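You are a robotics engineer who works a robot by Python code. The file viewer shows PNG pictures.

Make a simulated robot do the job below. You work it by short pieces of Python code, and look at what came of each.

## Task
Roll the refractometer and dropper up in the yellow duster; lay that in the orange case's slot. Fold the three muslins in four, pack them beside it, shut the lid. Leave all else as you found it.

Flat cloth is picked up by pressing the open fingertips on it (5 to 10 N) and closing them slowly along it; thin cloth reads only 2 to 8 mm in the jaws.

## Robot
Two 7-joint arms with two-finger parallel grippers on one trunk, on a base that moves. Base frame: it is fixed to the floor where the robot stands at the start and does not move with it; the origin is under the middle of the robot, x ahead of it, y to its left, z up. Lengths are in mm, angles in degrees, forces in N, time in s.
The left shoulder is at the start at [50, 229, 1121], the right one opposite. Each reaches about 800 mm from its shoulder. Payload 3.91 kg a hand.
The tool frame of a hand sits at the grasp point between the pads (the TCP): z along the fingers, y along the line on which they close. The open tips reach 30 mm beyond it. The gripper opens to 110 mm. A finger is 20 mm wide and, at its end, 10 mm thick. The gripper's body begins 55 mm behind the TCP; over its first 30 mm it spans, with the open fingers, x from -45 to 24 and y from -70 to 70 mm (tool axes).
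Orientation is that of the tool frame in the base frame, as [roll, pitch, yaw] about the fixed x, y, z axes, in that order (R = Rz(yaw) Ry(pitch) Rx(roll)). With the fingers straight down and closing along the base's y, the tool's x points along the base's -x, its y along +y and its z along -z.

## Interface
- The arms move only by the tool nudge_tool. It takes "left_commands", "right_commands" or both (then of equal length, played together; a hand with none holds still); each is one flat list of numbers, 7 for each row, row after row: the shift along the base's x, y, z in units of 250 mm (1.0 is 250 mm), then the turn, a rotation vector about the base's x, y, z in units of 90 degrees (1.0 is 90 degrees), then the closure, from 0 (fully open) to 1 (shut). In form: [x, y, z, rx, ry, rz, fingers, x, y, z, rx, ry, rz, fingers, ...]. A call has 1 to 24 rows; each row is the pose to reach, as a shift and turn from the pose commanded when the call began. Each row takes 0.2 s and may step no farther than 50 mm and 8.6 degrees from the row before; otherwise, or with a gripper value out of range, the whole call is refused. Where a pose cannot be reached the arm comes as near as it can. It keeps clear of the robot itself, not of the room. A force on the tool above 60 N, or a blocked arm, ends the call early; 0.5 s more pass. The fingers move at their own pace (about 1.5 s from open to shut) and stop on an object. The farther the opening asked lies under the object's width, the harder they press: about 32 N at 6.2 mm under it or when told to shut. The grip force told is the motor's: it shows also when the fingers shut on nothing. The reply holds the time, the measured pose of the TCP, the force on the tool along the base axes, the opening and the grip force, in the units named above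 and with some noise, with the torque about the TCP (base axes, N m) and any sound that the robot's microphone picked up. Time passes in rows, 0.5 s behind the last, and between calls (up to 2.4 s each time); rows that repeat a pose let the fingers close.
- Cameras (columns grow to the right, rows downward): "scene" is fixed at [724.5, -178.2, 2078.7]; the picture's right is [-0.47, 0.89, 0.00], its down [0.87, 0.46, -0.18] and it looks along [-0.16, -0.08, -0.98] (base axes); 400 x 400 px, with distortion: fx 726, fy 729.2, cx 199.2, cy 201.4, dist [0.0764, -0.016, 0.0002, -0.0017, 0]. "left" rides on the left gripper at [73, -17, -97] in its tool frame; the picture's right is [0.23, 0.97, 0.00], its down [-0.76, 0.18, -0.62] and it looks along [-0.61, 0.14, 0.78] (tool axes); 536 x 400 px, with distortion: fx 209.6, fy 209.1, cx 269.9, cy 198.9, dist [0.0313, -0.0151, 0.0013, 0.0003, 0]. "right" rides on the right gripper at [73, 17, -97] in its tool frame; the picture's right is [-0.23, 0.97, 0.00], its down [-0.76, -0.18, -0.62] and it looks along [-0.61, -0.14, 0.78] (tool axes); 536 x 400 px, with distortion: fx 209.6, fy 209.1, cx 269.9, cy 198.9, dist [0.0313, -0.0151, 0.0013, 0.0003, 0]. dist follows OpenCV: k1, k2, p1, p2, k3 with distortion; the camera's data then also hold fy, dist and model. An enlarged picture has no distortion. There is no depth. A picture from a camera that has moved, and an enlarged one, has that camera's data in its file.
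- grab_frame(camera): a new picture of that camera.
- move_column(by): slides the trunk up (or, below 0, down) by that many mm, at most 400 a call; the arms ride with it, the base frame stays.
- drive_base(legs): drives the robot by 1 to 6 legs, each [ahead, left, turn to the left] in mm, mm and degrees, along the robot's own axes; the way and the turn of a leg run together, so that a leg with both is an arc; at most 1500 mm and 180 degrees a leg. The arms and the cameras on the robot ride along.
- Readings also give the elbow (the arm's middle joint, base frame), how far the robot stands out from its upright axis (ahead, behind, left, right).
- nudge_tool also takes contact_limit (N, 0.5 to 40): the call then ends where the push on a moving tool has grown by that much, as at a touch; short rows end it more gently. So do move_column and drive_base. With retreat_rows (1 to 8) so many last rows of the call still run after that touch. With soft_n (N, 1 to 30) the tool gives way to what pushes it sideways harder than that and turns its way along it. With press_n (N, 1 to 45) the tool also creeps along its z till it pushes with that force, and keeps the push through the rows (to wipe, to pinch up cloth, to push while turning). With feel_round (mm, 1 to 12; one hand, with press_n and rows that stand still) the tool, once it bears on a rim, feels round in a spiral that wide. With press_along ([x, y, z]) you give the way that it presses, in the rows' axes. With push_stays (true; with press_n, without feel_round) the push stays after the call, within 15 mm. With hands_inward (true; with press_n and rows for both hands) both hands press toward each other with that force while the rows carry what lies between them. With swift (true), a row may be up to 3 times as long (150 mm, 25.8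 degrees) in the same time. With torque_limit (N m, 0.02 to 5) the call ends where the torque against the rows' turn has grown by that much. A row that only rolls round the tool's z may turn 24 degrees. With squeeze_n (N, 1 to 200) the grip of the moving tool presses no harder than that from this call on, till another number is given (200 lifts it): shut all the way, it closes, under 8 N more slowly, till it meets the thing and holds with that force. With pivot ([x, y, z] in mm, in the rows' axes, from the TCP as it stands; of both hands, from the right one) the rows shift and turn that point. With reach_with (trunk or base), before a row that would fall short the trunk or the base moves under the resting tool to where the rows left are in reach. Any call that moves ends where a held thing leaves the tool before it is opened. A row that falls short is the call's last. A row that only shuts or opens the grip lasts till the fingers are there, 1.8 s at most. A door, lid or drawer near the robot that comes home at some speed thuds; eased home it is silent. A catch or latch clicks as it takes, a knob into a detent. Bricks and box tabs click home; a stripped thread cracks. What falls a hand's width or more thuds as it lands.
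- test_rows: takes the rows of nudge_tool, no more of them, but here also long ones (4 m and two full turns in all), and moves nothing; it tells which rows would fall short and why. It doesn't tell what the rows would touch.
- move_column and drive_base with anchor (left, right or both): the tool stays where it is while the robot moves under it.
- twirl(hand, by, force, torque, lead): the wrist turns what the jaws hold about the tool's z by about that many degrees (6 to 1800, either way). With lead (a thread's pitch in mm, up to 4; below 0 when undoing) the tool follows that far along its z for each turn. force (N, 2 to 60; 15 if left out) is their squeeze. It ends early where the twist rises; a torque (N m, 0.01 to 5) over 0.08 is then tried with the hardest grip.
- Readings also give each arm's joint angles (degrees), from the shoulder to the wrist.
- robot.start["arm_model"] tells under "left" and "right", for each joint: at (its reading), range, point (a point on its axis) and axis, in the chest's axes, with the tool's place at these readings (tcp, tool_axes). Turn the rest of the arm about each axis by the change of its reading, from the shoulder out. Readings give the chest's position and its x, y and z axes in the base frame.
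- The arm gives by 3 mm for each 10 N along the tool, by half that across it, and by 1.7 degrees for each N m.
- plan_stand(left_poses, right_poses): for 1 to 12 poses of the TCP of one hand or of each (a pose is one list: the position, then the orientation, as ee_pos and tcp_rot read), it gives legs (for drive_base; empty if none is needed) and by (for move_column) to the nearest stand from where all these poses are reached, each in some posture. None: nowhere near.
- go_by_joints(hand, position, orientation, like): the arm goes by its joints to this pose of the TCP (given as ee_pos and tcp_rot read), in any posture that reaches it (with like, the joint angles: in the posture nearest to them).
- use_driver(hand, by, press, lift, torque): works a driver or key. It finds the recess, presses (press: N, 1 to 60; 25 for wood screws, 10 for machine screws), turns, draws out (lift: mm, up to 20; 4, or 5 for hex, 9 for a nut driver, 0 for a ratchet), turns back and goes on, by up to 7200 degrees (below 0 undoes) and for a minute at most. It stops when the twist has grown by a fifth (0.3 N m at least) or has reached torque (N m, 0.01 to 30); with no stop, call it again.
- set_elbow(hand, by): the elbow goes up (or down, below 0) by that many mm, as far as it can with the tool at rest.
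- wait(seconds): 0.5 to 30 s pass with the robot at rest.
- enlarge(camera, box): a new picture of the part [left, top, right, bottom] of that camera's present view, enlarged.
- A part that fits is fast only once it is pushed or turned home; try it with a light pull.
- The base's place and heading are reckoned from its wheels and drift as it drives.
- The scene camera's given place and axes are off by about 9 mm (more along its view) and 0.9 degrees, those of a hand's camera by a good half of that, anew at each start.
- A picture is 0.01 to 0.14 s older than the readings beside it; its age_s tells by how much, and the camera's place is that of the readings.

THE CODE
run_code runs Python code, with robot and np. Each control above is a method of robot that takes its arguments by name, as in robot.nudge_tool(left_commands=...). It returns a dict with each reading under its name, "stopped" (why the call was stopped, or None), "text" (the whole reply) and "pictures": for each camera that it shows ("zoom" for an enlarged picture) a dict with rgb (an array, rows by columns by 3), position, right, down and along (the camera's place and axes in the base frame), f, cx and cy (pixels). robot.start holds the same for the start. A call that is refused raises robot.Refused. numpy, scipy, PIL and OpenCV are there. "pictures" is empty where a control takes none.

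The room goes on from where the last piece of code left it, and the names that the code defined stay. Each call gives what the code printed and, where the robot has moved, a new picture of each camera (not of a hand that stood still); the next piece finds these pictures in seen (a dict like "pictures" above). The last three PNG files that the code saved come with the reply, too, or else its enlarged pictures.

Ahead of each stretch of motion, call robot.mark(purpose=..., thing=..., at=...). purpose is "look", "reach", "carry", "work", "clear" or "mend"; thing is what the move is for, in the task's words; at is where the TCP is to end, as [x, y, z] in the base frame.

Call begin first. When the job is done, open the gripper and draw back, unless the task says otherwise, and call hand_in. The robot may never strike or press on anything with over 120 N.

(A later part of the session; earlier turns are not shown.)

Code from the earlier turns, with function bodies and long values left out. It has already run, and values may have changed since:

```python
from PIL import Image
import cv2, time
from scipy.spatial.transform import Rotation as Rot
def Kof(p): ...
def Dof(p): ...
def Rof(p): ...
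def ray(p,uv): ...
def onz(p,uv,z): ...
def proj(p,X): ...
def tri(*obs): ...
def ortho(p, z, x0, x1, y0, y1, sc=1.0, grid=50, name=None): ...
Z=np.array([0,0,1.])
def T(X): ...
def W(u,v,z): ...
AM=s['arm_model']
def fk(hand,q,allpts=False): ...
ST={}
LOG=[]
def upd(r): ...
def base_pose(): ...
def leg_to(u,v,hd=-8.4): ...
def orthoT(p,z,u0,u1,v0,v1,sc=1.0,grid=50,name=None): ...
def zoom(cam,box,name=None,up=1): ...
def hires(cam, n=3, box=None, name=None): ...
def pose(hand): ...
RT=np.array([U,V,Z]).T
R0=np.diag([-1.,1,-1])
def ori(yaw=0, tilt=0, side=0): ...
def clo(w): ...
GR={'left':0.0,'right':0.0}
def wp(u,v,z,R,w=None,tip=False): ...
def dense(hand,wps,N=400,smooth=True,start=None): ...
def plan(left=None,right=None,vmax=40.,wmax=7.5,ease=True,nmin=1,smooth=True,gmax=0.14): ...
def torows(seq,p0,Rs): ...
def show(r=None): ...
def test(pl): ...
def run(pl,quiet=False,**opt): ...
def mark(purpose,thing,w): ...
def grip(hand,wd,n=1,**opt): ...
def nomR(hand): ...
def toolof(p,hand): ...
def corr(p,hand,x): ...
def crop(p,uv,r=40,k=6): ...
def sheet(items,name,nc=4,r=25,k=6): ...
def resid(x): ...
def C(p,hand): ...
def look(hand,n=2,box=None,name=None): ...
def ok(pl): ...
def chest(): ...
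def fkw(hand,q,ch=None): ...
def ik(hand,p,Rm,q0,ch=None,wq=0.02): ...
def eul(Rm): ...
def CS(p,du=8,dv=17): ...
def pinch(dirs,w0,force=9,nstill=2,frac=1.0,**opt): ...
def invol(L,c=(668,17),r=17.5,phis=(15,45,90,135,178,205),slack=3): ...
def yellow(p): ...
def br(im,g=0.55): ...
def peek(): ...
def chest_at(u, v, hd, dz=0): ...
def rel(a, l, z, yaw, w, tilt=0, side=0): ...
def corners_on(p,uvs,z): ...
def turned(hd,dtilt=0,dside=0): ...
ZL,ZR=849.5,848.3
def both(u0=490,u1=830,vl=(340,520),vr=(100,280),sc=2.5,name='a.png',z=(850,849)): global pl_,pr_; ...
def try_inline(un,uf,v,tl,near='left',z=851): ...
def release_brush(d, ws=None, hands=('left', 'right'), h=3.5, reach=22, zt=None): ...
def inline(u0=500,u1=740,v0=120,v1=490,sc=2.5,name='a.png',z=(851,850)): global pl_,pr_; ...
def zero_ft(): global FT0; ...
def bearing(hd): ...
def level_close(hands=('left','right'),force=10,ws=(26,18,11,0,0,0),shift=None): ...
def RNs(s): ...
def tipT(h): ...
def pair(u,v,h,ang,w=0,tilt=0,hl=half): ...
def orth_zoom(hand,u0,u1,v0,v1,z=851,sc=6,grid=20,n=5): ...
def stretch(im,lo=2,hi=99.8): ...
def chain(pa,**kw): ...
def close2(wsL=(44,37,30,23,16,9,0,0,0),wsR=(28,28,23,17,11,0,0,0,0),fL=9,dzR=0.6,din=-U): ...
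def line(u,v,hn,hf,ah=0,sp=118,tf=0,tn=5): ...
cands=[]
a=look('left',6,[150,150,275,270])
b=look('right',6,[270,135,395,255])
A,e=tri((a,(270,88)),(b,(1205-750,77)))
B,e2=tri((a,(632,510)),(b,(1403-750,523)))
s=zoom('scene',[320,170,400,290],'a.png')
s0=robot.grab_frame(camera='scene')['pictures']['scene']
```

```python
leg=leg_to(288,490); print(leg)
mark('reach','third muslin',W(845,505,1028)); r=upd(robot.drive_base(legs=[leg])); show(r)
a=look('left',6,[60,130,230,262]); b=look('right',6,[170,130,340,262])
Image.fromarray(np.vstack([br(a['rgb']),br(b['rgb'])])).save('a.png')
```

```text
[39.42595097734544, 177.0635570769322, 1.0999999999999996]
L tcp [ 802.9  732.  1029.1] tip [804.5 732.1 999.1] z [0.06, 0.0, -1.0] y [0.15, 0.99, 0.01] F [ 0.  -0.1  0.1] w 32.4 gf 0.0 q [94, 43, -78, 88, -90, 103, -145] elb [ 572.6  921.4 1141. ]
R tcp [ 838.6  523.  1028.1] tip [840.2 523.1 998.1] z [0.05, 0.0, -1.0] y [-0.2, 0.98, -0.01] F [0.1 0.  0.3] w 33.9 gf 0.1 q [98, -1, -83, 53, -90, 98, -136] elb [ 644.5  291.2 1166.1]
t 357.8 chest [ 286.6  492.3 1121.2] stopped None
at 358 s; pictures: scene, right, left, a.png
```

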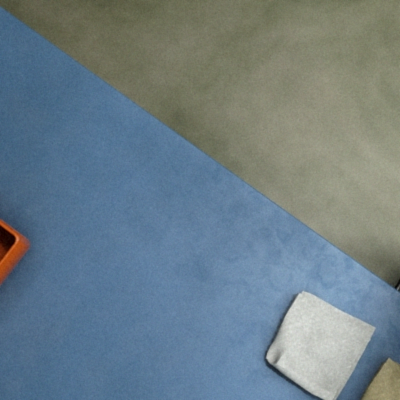

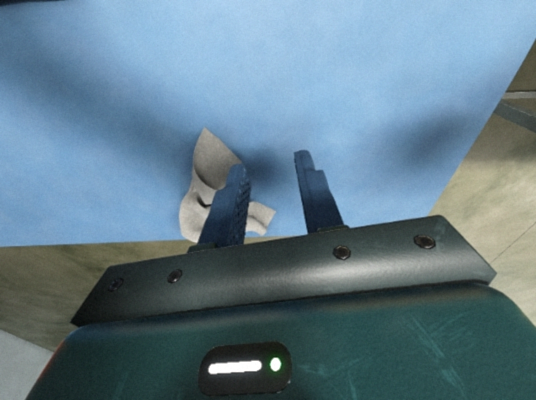

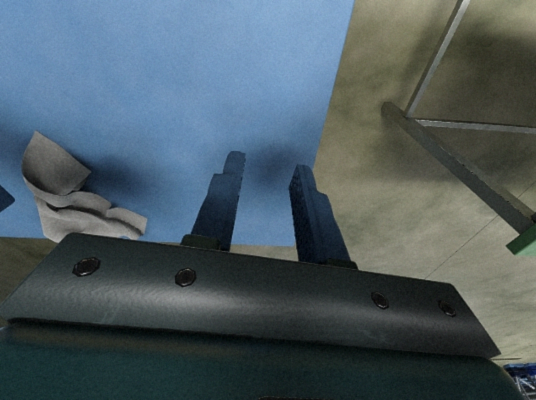

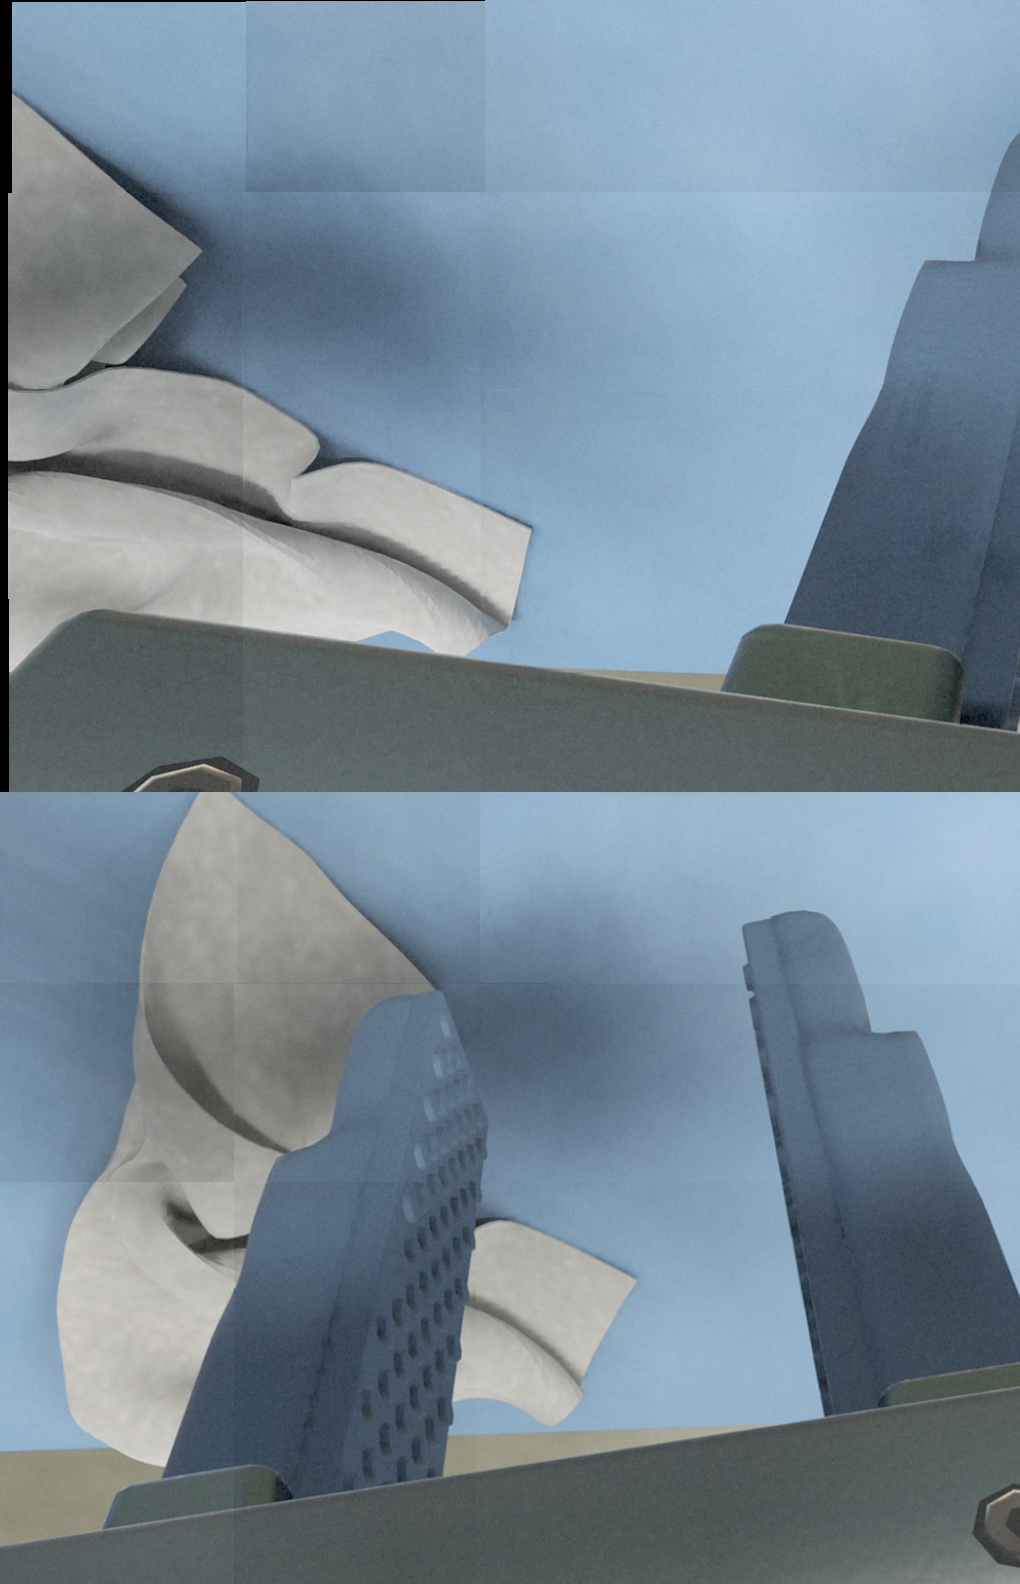

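```python
a=look('left',6,[10,120,165,250]); b=look('right',6,[165,118,290,250])
Image.fromarray(br(a['rgb'])).resize((1395,1170),Image.BICUBIC).save('a.png')
oa=orthoT(a,855,840,1120,320,560,3,20); ob=orthoT(b,855,840,1120,320,560,3,20)
Image.fromarray(np.hstack([oa,ob])).save('b.png')
```

```text
at 358 s; pictures: a.png, b.png
```

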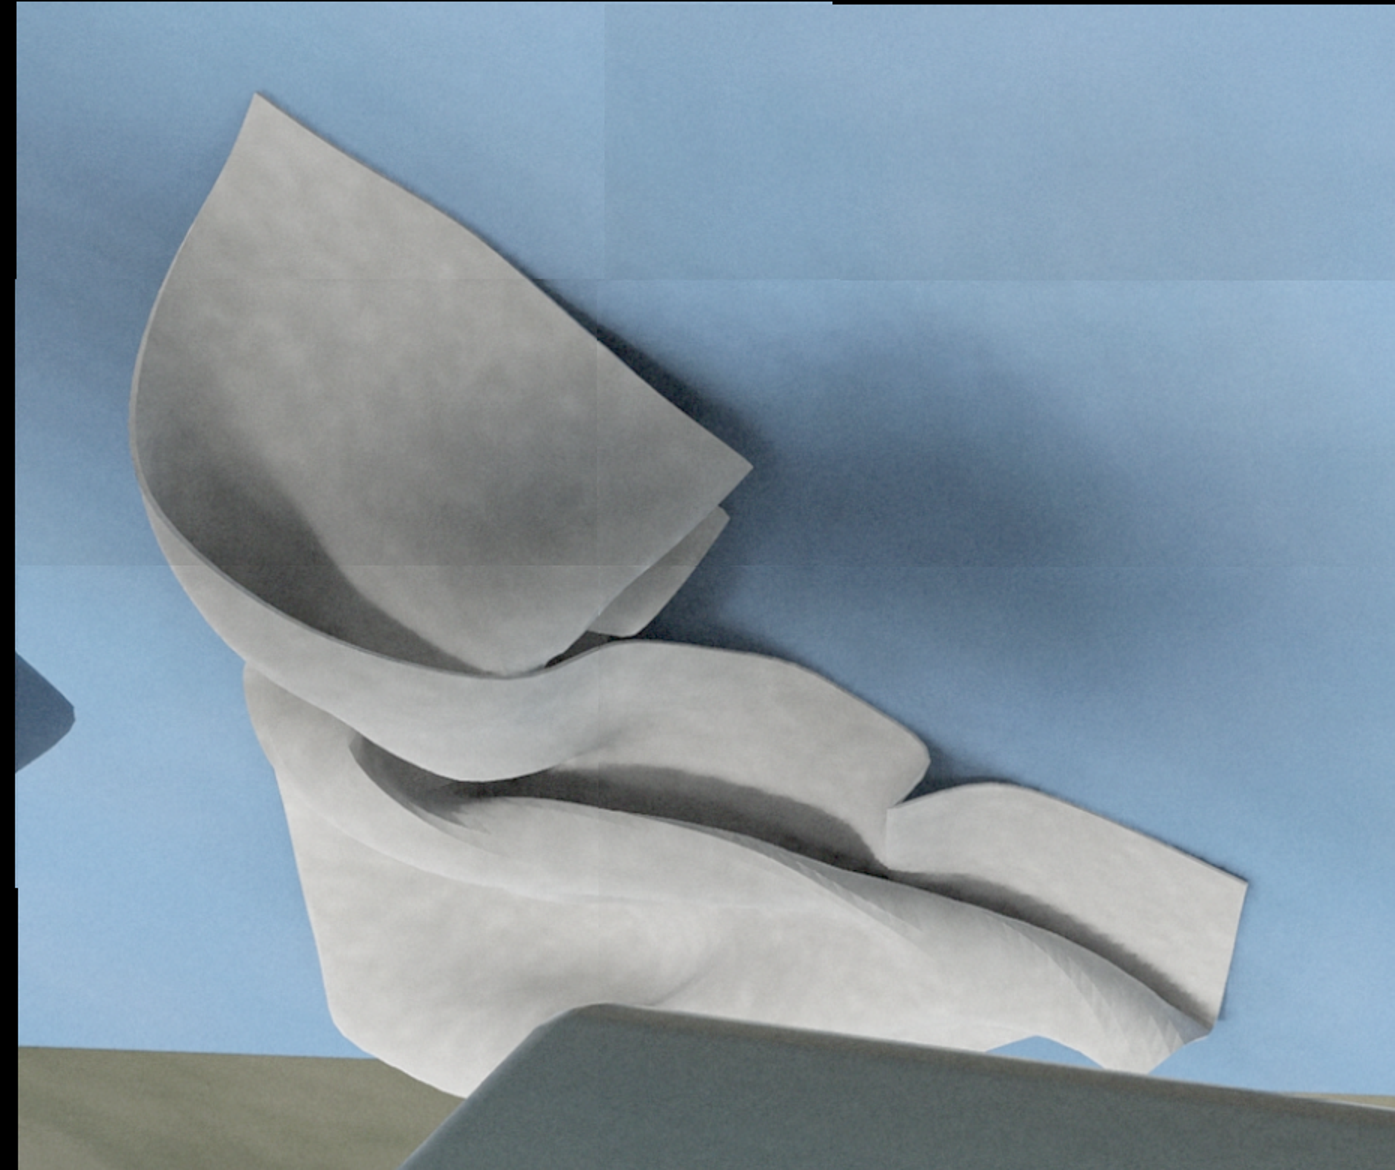

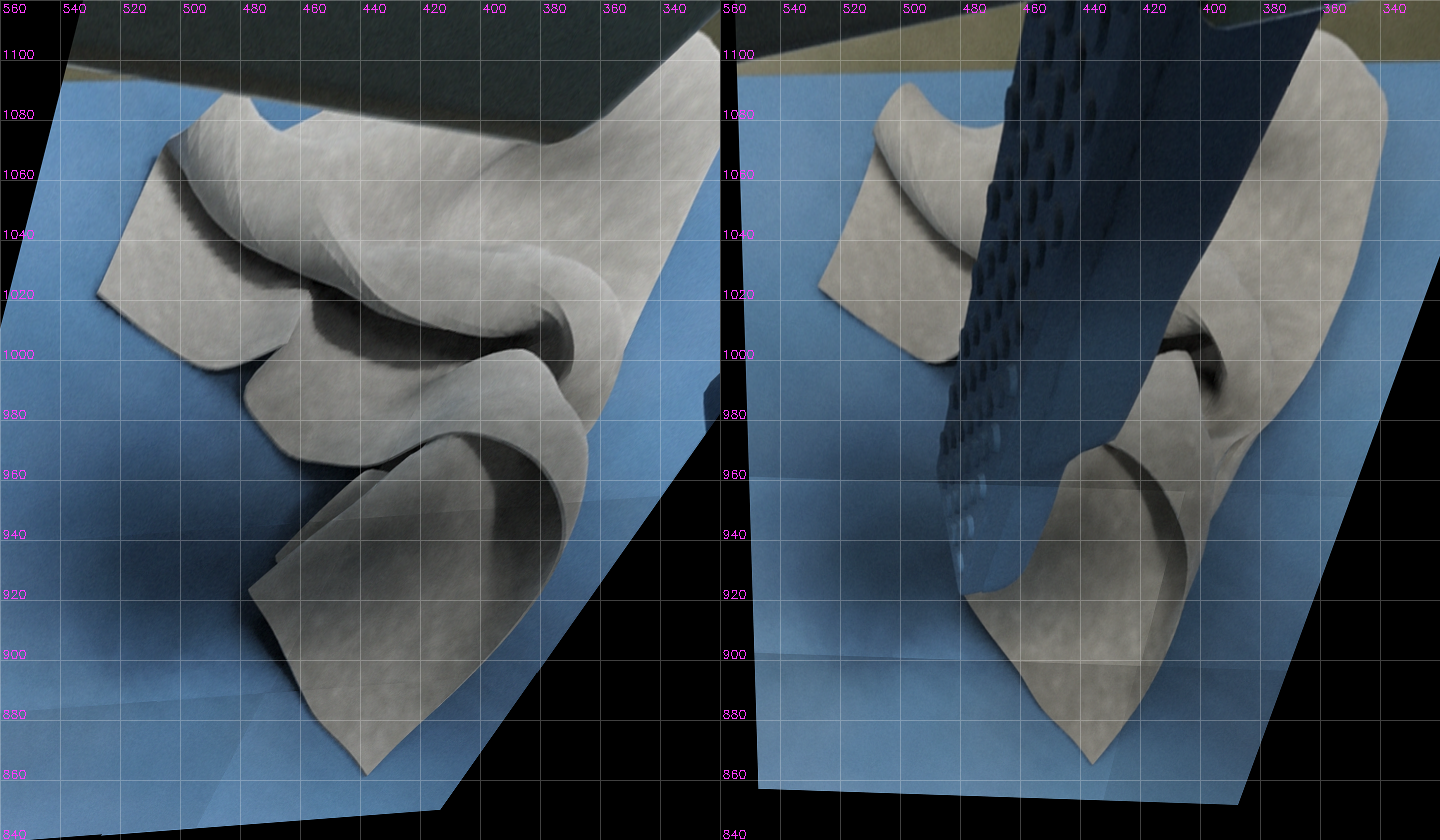

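```python
def oriy(yaw,tilt=0,lean=0):
    # tilt about the closing axis (fingers point away from the camera), lean about the hand's x (fingers point to its +y side)
    return RT@Rot.from_euler('z',yaw,degrees=True).as_matrix()@Rot.from_euler('x',lean,degrees=True).as_matrix()@Rot.from_euler('y',-tilt,degrees=True).as_matrix()@R0
def back(w,d,up=0): return (w[0]-w[1][:,2]*d+Z*up,w[1],w[2])
a0,b0=a,b
print(T(a['position']),T(b['position']))
RB=oriy(-16,28); cB=np.array([1017.5,499.5]); tB=cB+7*np.array([np.cos(np.radians(-16)),np.sin(np.radians(-16))])
gB=wp(tB[0],tB[1],ZL+4,RB,28,True)
RA=oriy(-25,0,25); gA=wp(886,424,ZR+9,RA,28,True)
for h,g in(('left',gB),('right',gA)):
    q,e=ik(h,g[0],g[1],ST[h+'_joint angles']); print(h,np.round(q),round(e,1))
print(AM['left']['range'])
Lw=[wp(880,670,ZL+135,oriy(-12,12),30,True),back(gB,35,40),back(gB,12,24)]
Rw=[wp(850,440,ZR+125,oriy(-8,0,12),30,True),back(gA,75),back(gA,48)]
try:
    pl=plan(left=Lw,right=Rw,vmax=32); ok(chain(pl,left=[gB],right=[gA])); print('ok')
except Exception as e: print(e)
```

```text
[ 723.1  727.3 1115.9] [ 757.   524.6 1125. ]
left [  83.  -14.  -94.    9.  -94.   53. -171.] 10.8
right [  76.   26.  -79.   71.  -94.   68. -113.] 0.0
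[[-66.0, 170.0], [-23.0, 147.0], [-147.0, 147.0], [2.0, 144.0], [-164.0, 164.0], [-115.0, 115.0], [-172.0, 172.0]]
left hand would fall short: row 13, 14, 15 (row 13: joint 7 at its end (1 is at the shoulder); short by 13.0 mm and 0.0 degrees; no clear posture reaches the last pose from here; it does with the base 71.0 mm ahead and -71.0 to the left; with reach_with the robot looks for a place from which the rows are in reach)
at 358 s; pictures: scene
```

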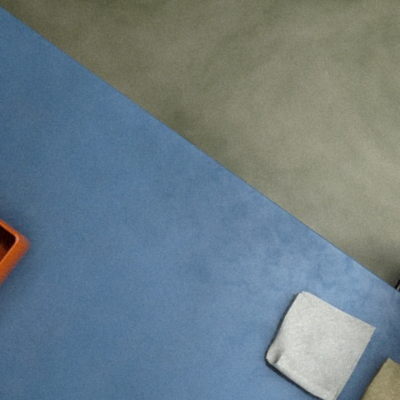

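```python
for yaw in(-16,-8,0):
  for t in(30,34,38,42):
    RB=oriy(yaw,t); g=wp(1024,497.5,ZL+5,RB,28,True)
    q,e=ik('left',g[0],g[1],ST['left_joint angles'])
    try: ok(plan(left=[wp(880,670,ZL+135,oriy(-8,15),30,True),back(g,35,40),g],right=Rw)); s='ok'
    except Exception as ex: s=str(ex)[:130]
    print(yaw,t,np.round(q).astype(int),round(e,1),s)
```

```text
-16 30 [  82  -14  -92    9  -96   52 -171] 5.9 left hand would fall short: row 11, 12 (row 11: joint 7 at its end (1 is at the shoulder); short by 6.0 mm and 0.0 degrees; no cle
-16 34 [  81   -8  -88   21 -106   50 -163] 0.1 ok
-16 38 [  80   -2  -89   33 -113   47 -154] 0.0 ok
-16 42 [  79    1  -89   40 -120   45 -146] 0.0 ok
-8 30 [  82  -16  -89    8 -104   53 -161] 7.3 left hand would fall short: row 11, 12 (row 11: the arm is stretched; short by 15.0 mm and 0.0 degrees; no clear posture reaches t
-8 34 [  82  -12  -91   17 -108   51 -153] 0.1 ok
-8 38 [  81   -5  -91   31 -117   50 -142] 0.0 ok
-8 42 [  80   -2  -91   39 -124   48 -134] 0.0 ok
0 30 [  82  -17  -91    8 -107   54 -150] 10.4 left hand would fall short: row 11, 12 (row 11: the arm is stretched; short by 28.0 mm and 0.0 degrees; no clear posture reaches t
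0 34 [  82  -18  -93    8 -108   52 -147] 2.3 left hand would fall short: row 12 (row 12: the arm is stretched; short by 7.0 mm and 0.0 degrees; no clear posture reaches the la
0 38 [  81  -10  -94   25 -118   52 -134] 0.0 ok
0 42 [  81   -6  -94   34 -126   51 -125] 0.0 ok
at 358 s; pictures: scene
```

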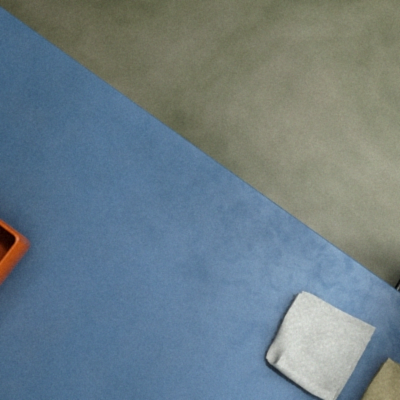

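```python
RB=oriy(-16,35); gB=wp(1023.5,497.8,ZL+5,RB,28,True)
Lw=[wp(880,670,ZL+135,oriy(-10,15),30,True),back(gB,35,42),back(gB,14,24)]
Rw=[wp(850,440,ZR+125,oriy(-8,0,12),30,True),back(gA,75),back(gA,46)]
pl=plan(left=Lw,right=Rw,vmax=32); ok(chain(pl,left=[gB],right=[gA]))
mark('reach','third muslin (two corners)',Lw[-1]); r=run(pl)
a=look('left',5,[170,70,370,250]); b=look('right',5,[170,70,370,250])
Image.fromarray(np.hstack([br(a['rgb']),br(b['rgb'])])).save('a.png')
```

```text
L tcp [999.  504.6 914.7] tip [1015.5  499.8  890.1] z [0.55, -0.16, -0.82] y [0.27, 0.96, -0.0] F [ 1.4 -1.9 -0.2] w 29.4 gf 0.0 q [83, -1, -83, 36, -114, 56, -155] elb [ 642.   697.3 1084.1]
R tcp [872.3 395.4 926.2] tip [877.8 406.8 899. ] z [0.18, 0.38, -0.91] y [0.38, 0.82, 0.42] F [ 1.6  0.4 -0.2] w 27.9 gf 0.1 q [79, 30, -77, 76, -92, 72, -111] elb [ 612.2  125.7 1074.9]
t 360.8 chest [ 286.5  492.7 1121.2] stopped None
left joints allow a turn about the tool's z of: [20.0, -340.0]
right joints allow a turn about the tool's z of: [280.0, -60.0]
at 361 s; pictures: scene, right, left, a.png
```

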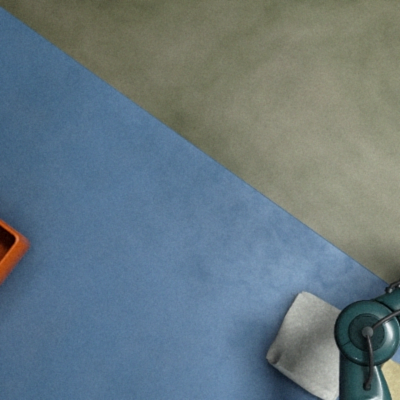

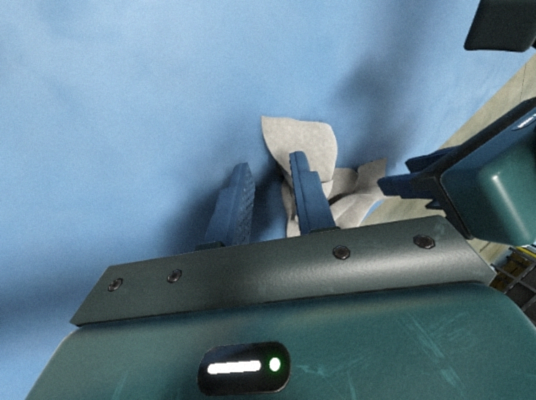

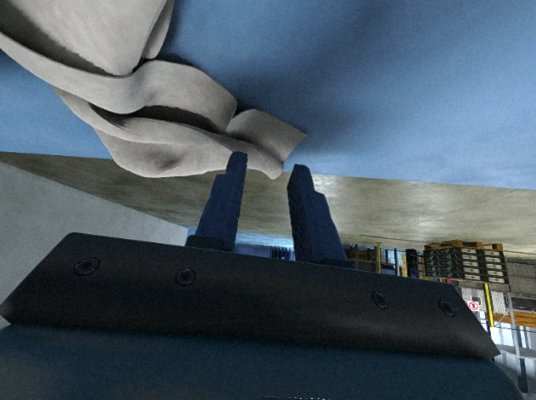

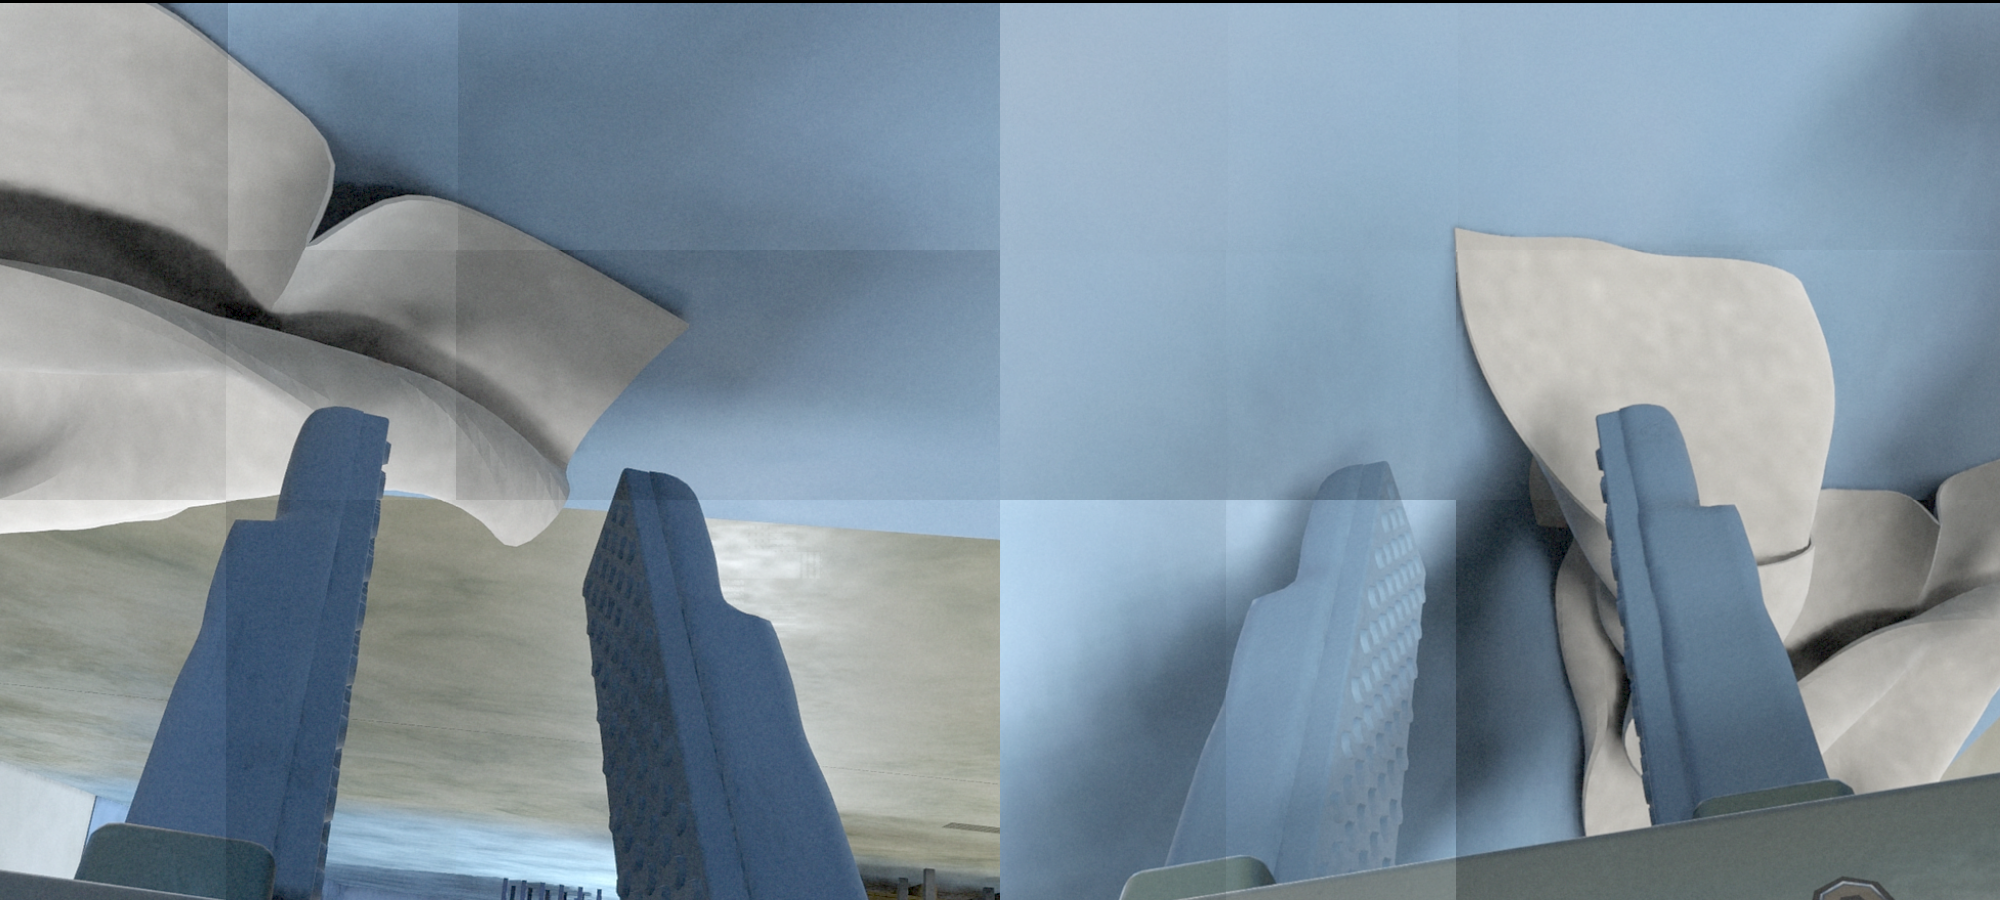

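```python
def match(p1,pts1,p2,poly2):
    poly2=np.array(poly2,float); t=np.linspace(0,len(poly2)-1,300); d=np.c_[np.interp(t,range(len(poly2)),poly2[:,0]),np.interp(t,range(len(poly2)),poly2[:,1])]
    for q in pts1:
        res=[tri((p1,q),(p2,x)) for x in d]; e=[r[1][0] for r in res]; i=int(np.argmin(e)); print(q,T(res[i][0]),e[i])
hemL=np.array([(257,93),(235,145),(190,235),(155,310),(133,400),(135,470),(165,535),(240,605)])/1.5
match(b,[(456,228),(457,280),(468,335),(490,390),(520,440),(555,485),(600,545)],a0,hemL)
print('B',[ (T(x),e) for x,e in [tri((a,(688,323)),(a0,(1247/1.5,884/1.5))),tri((a,(310,246)),(a0,(888/1.5,810/1.5)))]])
for px in[(688,323),(560,245),(430,197),(600,415),(480,380),(380,325)]: print(px,T(onz(a,px,851)))
def draw(p,g,w,col=(255,0,0)):
    im=p['rgb']; P0,Rm,_=g
    for s in(-1,1):
        pts=[P0+Rm@np.array([x,s*y,z]) for x,y,z in[(-7,w/2,30),(7,w/2,30),(7,w/2+8,30),(-7,w/2+8,30),(-7,w/2,30),(-10,w/2,10),(10,w/2,10),(7,w/2,30)]]
        cv2.polylines(im,[np.round(proj(p,pts)).astype(np.int32)],False,col,1,cv2.LINE_AA)
a1=dict(a,rgb=br(a['rgb']).copy()); b1=dict(b,rgb=br(b['rgb']).copy())
draw(a1,gB,29); draw(b1,gA,28); draw(a1,(*pose('left'),0),29.4,(0,255,0)); draw(b1,(*pose('right'),0),28,(0,255,0))
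Image.fromarray(np.hstack([a1['rgb'],b1['rgb']])).save('a.png')
```

```text
(456, 228) [864.6 433.6 852.3] 0.0
(457, 280) [870.7 428.1 853.1] 0.0
(468, 335) [877.5 422.9 856.6] 0.1
(490, 390) [884.7 418.9 862.7] 0.1
(520, 440) [891.5 416.3 870. ] 0.1
(555, 485) [898.5 415.  876.8] 0.1
(600, 545) [909.4 413.3 883.8] 0.0
B [(array([1027.3,  524.7,  850.7]), [0.2, 0.2]), (array([993. , 476.6, 866.7]), [0.3, 0.3])]
(688, 323) [1026.5  524.7  851. ]
(560, 245) [1009.9  505.5  851. ]
(430, 197) [1001.5  488.2  851. ]
(600, 415) [1056.   511.4  851. ]
(480, 380) [1046.9  490.3  851. ]
(380, 325) [1032.1  475.2  851. ]
at 361 s; pictures: a.png
```

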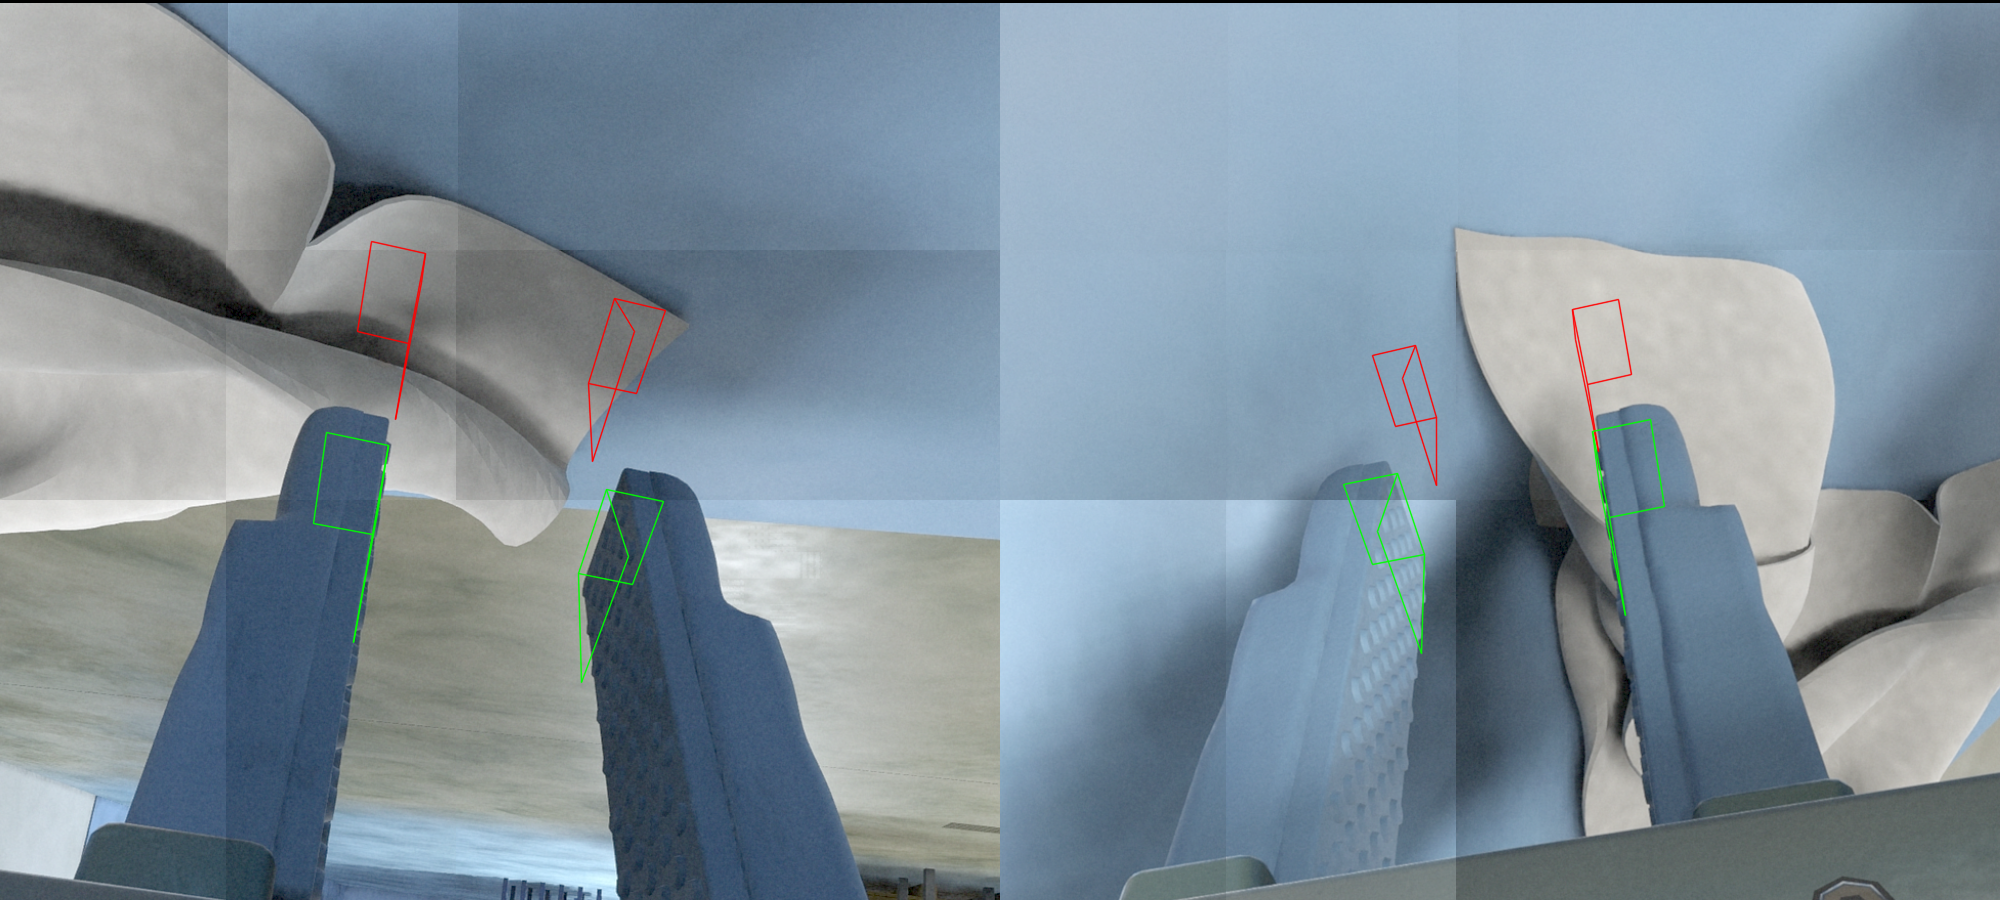

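```python
zero_ft()
RB=oriy(-18,35); gB=wp(1026.8,496.8,855.3,RB,24,True); gA=wp(893,421,859.3,RA,27,True)
Lw=[back(gB,8,6),gB]; Rw=[back(gA,14),gA]
pl=ok(plan(left=Lw,right=Rw,vmax=11))
mark('reach','third muslin (two corners)',gB); r=run(pl)
print(bearing('left')[:2],bearing('right')[:2])
def peek2(box=[190,70,350,210],n=5):
    global a,b
    a=look('left',n,box); b=look('right',n,box)
    Image.fromarray(np.hstack([br(a['rgb']),br(b['rgb'])])).save('a.png')
peek2()
```

```text
L tcp [1010.7  502.4  880.4] tip [1027.1  497.1  855.9] z [0.55, -0.18, -0.82] y [0.31, 0.95, 0.0] F [ 1.7 -2.2  1.5] w 22.5 gf 0.1 q [80, -8, -81, 20, -111, 50, -167] elb [ 635.6  660.  1071.1]
R tcp [887.4 409.7 886.8] tip [892.8 421.2 859.6] z [0.18, 0.38, -0.91] y [0.38, 0.82, 0.42] F [1.7 0.2 0.1] w 27.9 gf 0.0 q [76, 26, -78, 70, -94, 68, -114] elb [ 618.9  147.9 1058. ]
t 362.6 chest [ 286.3  492.7 1121.2] stopped None
left joints allow a turn about the tool's z of: [0.0, -340.0]
right joints allow a turn about the tool's z of: [290.0, -50.0]
(np.float64(1.7), np.float64(-21.753256956399106)) (np.float64(0.30000000000000004), np.float64(4.513894300364651))
at 363 s; pictures: scene, right, left, a.png
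```

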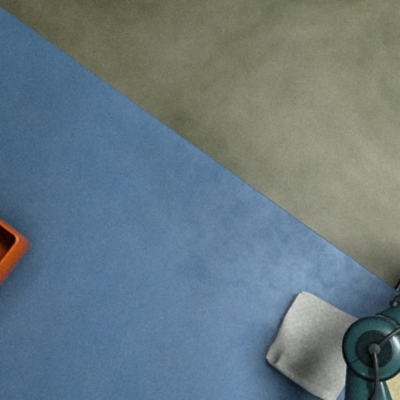

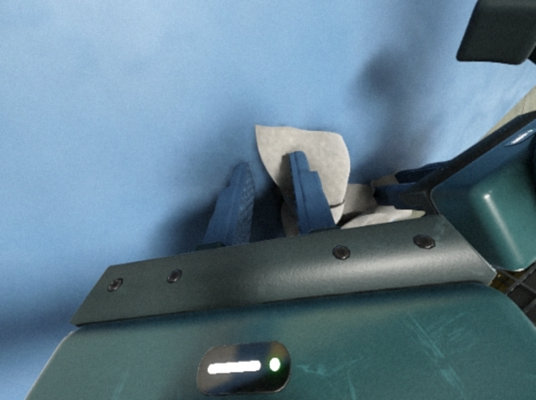

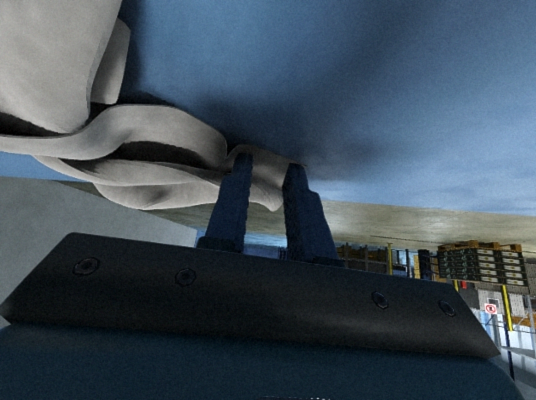

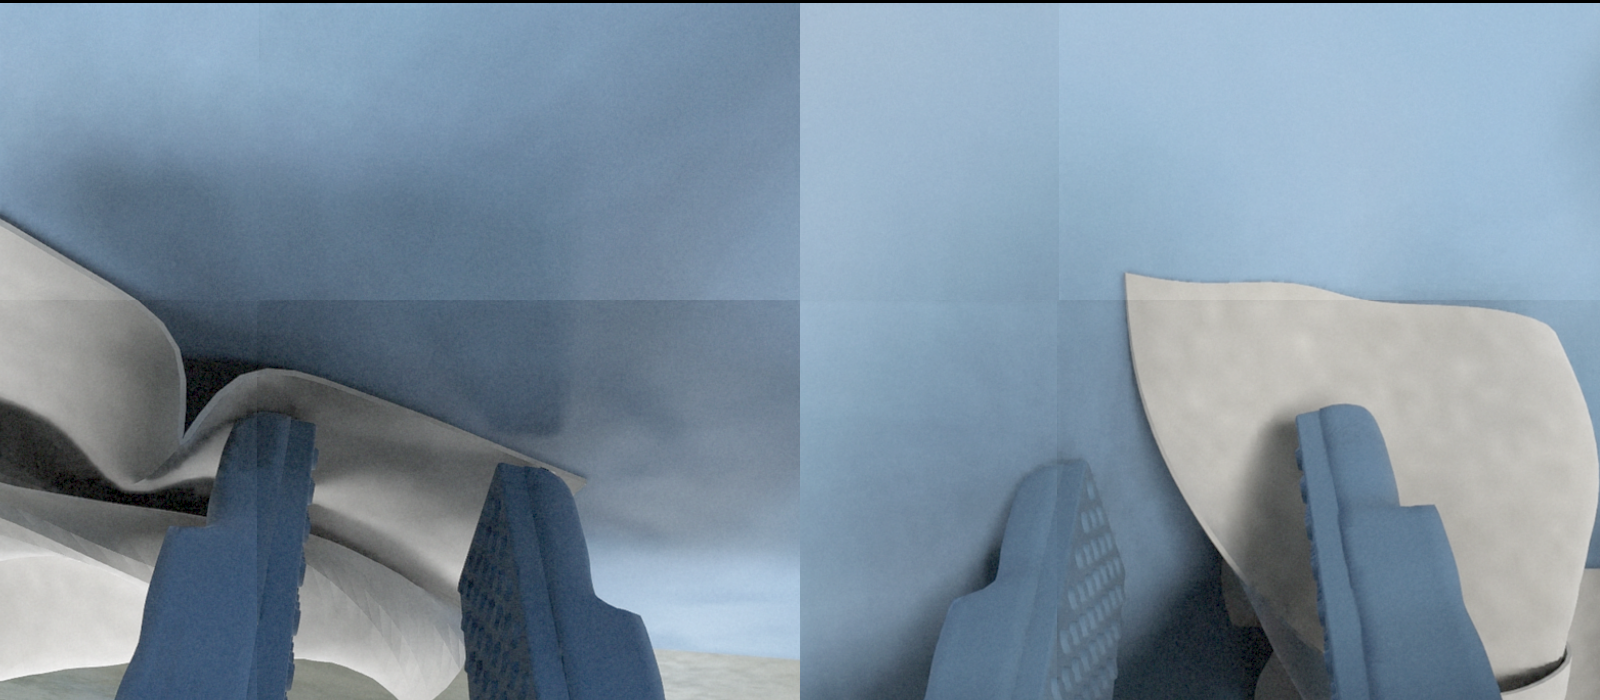

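```python
F,e,ax=bearing('left'); p,Rm=pose('left'); tip=p+30*Rm[:,2]
Rn=Rot.from_rotvec(np.radians(-0.5)*ax/np.linalg.norm(ax)).as_matrix()@Rm; q=tip-30*Rn[:,2]-Z*3.4
p2,R2=pose('right')
Rr=[(p2-Z*dz,R2,clo(w)) for dz,w in[(0.5,21),(1.6,14),(3,7),(4,0),(4,0),(4,0)]]
r=run({'left':[(q,Rn,GR['left'])]*6,'right':Rr}); print(bearing('left')[:2]); peek2()
```

```text
L tcp [1011.1  503.   880.2] tip [1027.6  497.4  855.8] z [0.55, -0.19, -0.81] y [0.31, 0.95, -0.01] F [ 0.6 -1.8  6.6] w 22.5 gf 0.1 q [80, -8, -81, 20, -110, 49, -167] elb [ 635.4  660.8 1070.1]
R tcp [887.2 410.  883.1] tip [892.5 421.6 855.9] z [0.18, 0.39, -0.91] y [0.39, 0.82, 0.42] F [ 1.8  0.5 -0.1] w 1.5 gf 28.0 q [76, 26, -78, 69, -93, 68, -115] elb [ 619.  149. 1056.]
t 364.6 chest [ 285.7  493.  1121.3] stopped None
left_mean force: [0.88, -2.03, 6.52]
right_mean force: [1.72, 0.17, -0.02]
left joints allow a turn about the tool's z of: [0.0, -340.0]
right joints allow a turn about the tool's z of: [290.0, -50.0]
(np.float64(6.8), np.float64(-0.49487591870735964))
at 365 s; pictures: scene, right, a.png
```

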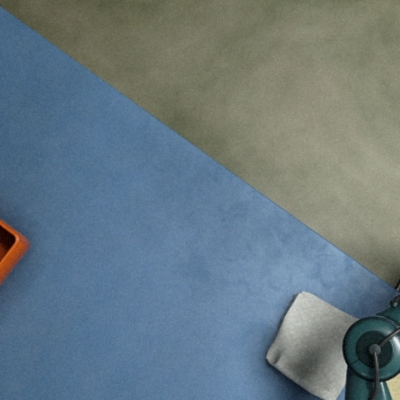

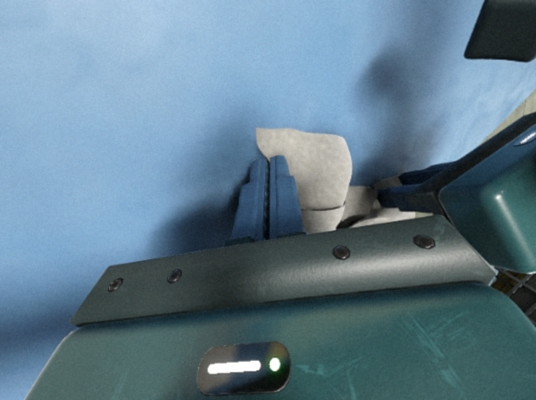

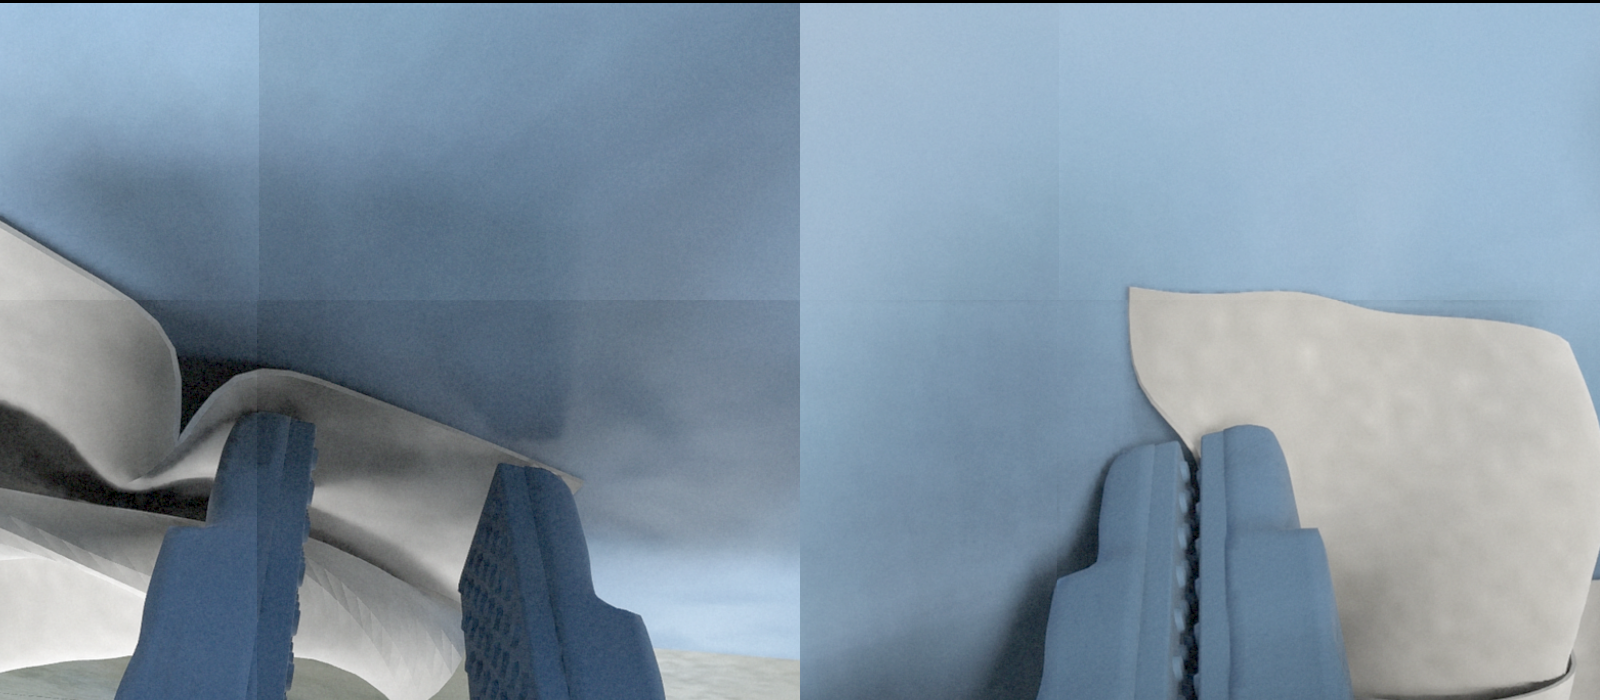

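```python
p,Rm=pose('left'); q=p-Z*1.0
r=run({'left':[(q,Rm,GR['left'])]+[(q,Rm,clo(w)) for w in(17,11,0,0,0,0)]}); peek2()
```

```text
L tcp [1011.1  502.4  880.2] tip [1027.7  496.7  855.9] z [0.56, -0.19, -0.81] y [0.31, 0.95, -0.01] F [ 1.7 -2.3  7.8] w 1.8 gf 7.3 q [80, -7, -82, 22, -111, 49, -166] elb [ 635.6  664.9 1069.1]
R tcp [887.2 410.  883.2] tip [892.5 421.6 856. ] z [0.18, 0.39, -0.91] y [0.39, 0.82, 0.42] F [1.5 0.5 0. ] w 1.5 gf 28.4 q [76, 26, -78, 69, -93, 68, -115] elb [ 619.  149. 1056.]
t 371.2 chest [ 285.7  493.  1121.3] stopped None
left_mean force: [1.33, -2.49, 7.72]
right_mean force: [1.66, 0.15, 0.01]
left joints allow a turn about the tool's z of: [0.0, -340.0]
at 371 s; pictures: scene, left, a.png
```

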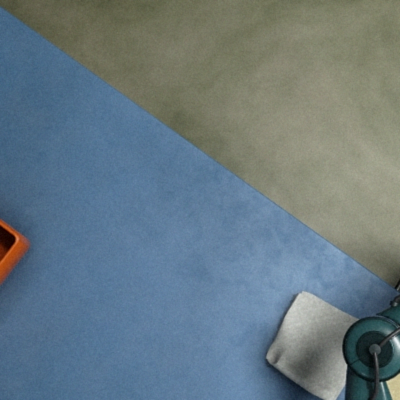

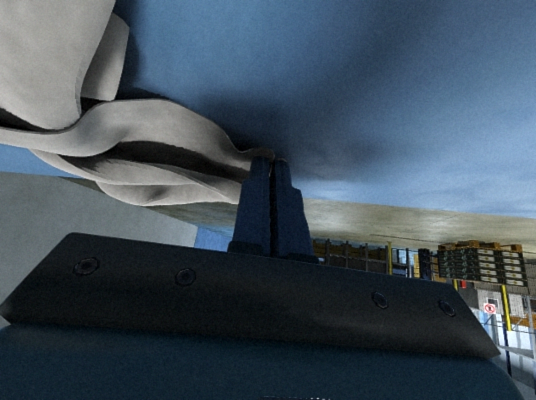

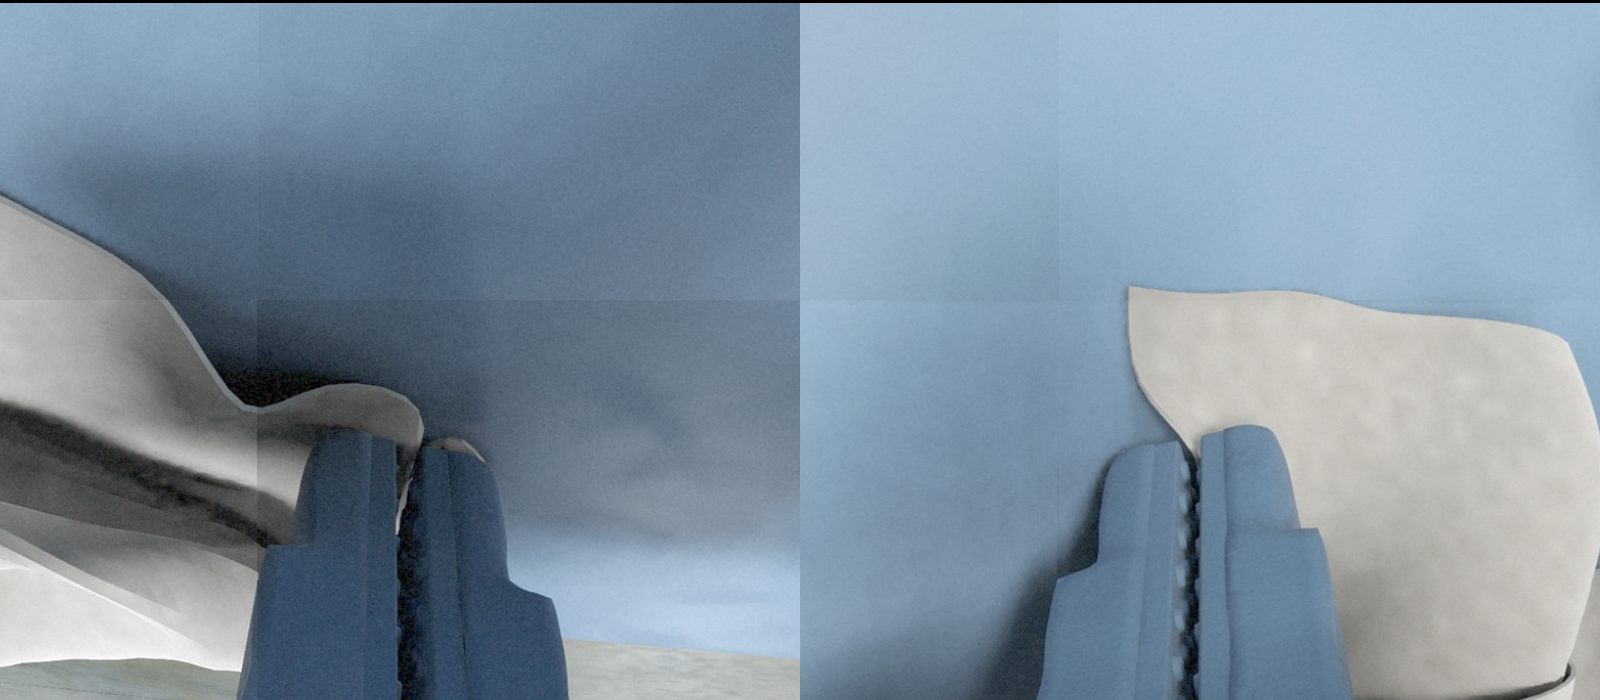

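```python
def Lp(u,v,z,yaw,t,s=0): return wp(u,v,z,ori(yaw,t,s),0,True)
def tryplan(Lw,Rw,**k):
    try: pl=ok(plan(left=Lw,right=Rw,**k)); return 'ok'
    except Exception as ex: return str(ex)[:420]
for t,yr,ue in[(15,60,620),(22,60,630),(22,75,630),(22,45,630),(15,75,620)]:
    Lw=[wp(1020,503,892,oriy(-16,35),0,True),wp(980,548,985,oriy(-8,34),0,True),Lp(895,612,1090,0,30),Lp(770,660,1148,8,t+3),Lp(ue,662,1150,10,t)]
    Rw=[wp(892,420,892,oriy(-20,0,22),0,True),Lp(880,415,985,0,12,12),Lp(830,425,1090,25,20,5),Lp(750,457,1148,yr-15,t+3),Lp(ue,457,1150,yr,t)]
    print(t,yr,ue,tryplan(Lw,Rw,vmax=30))
```

```text
15 60 620 ok
22 60 630 ok
22 75 630 ok
22 45 630 ok
15 75 620 ok
at 371 s; pictures: scene
```

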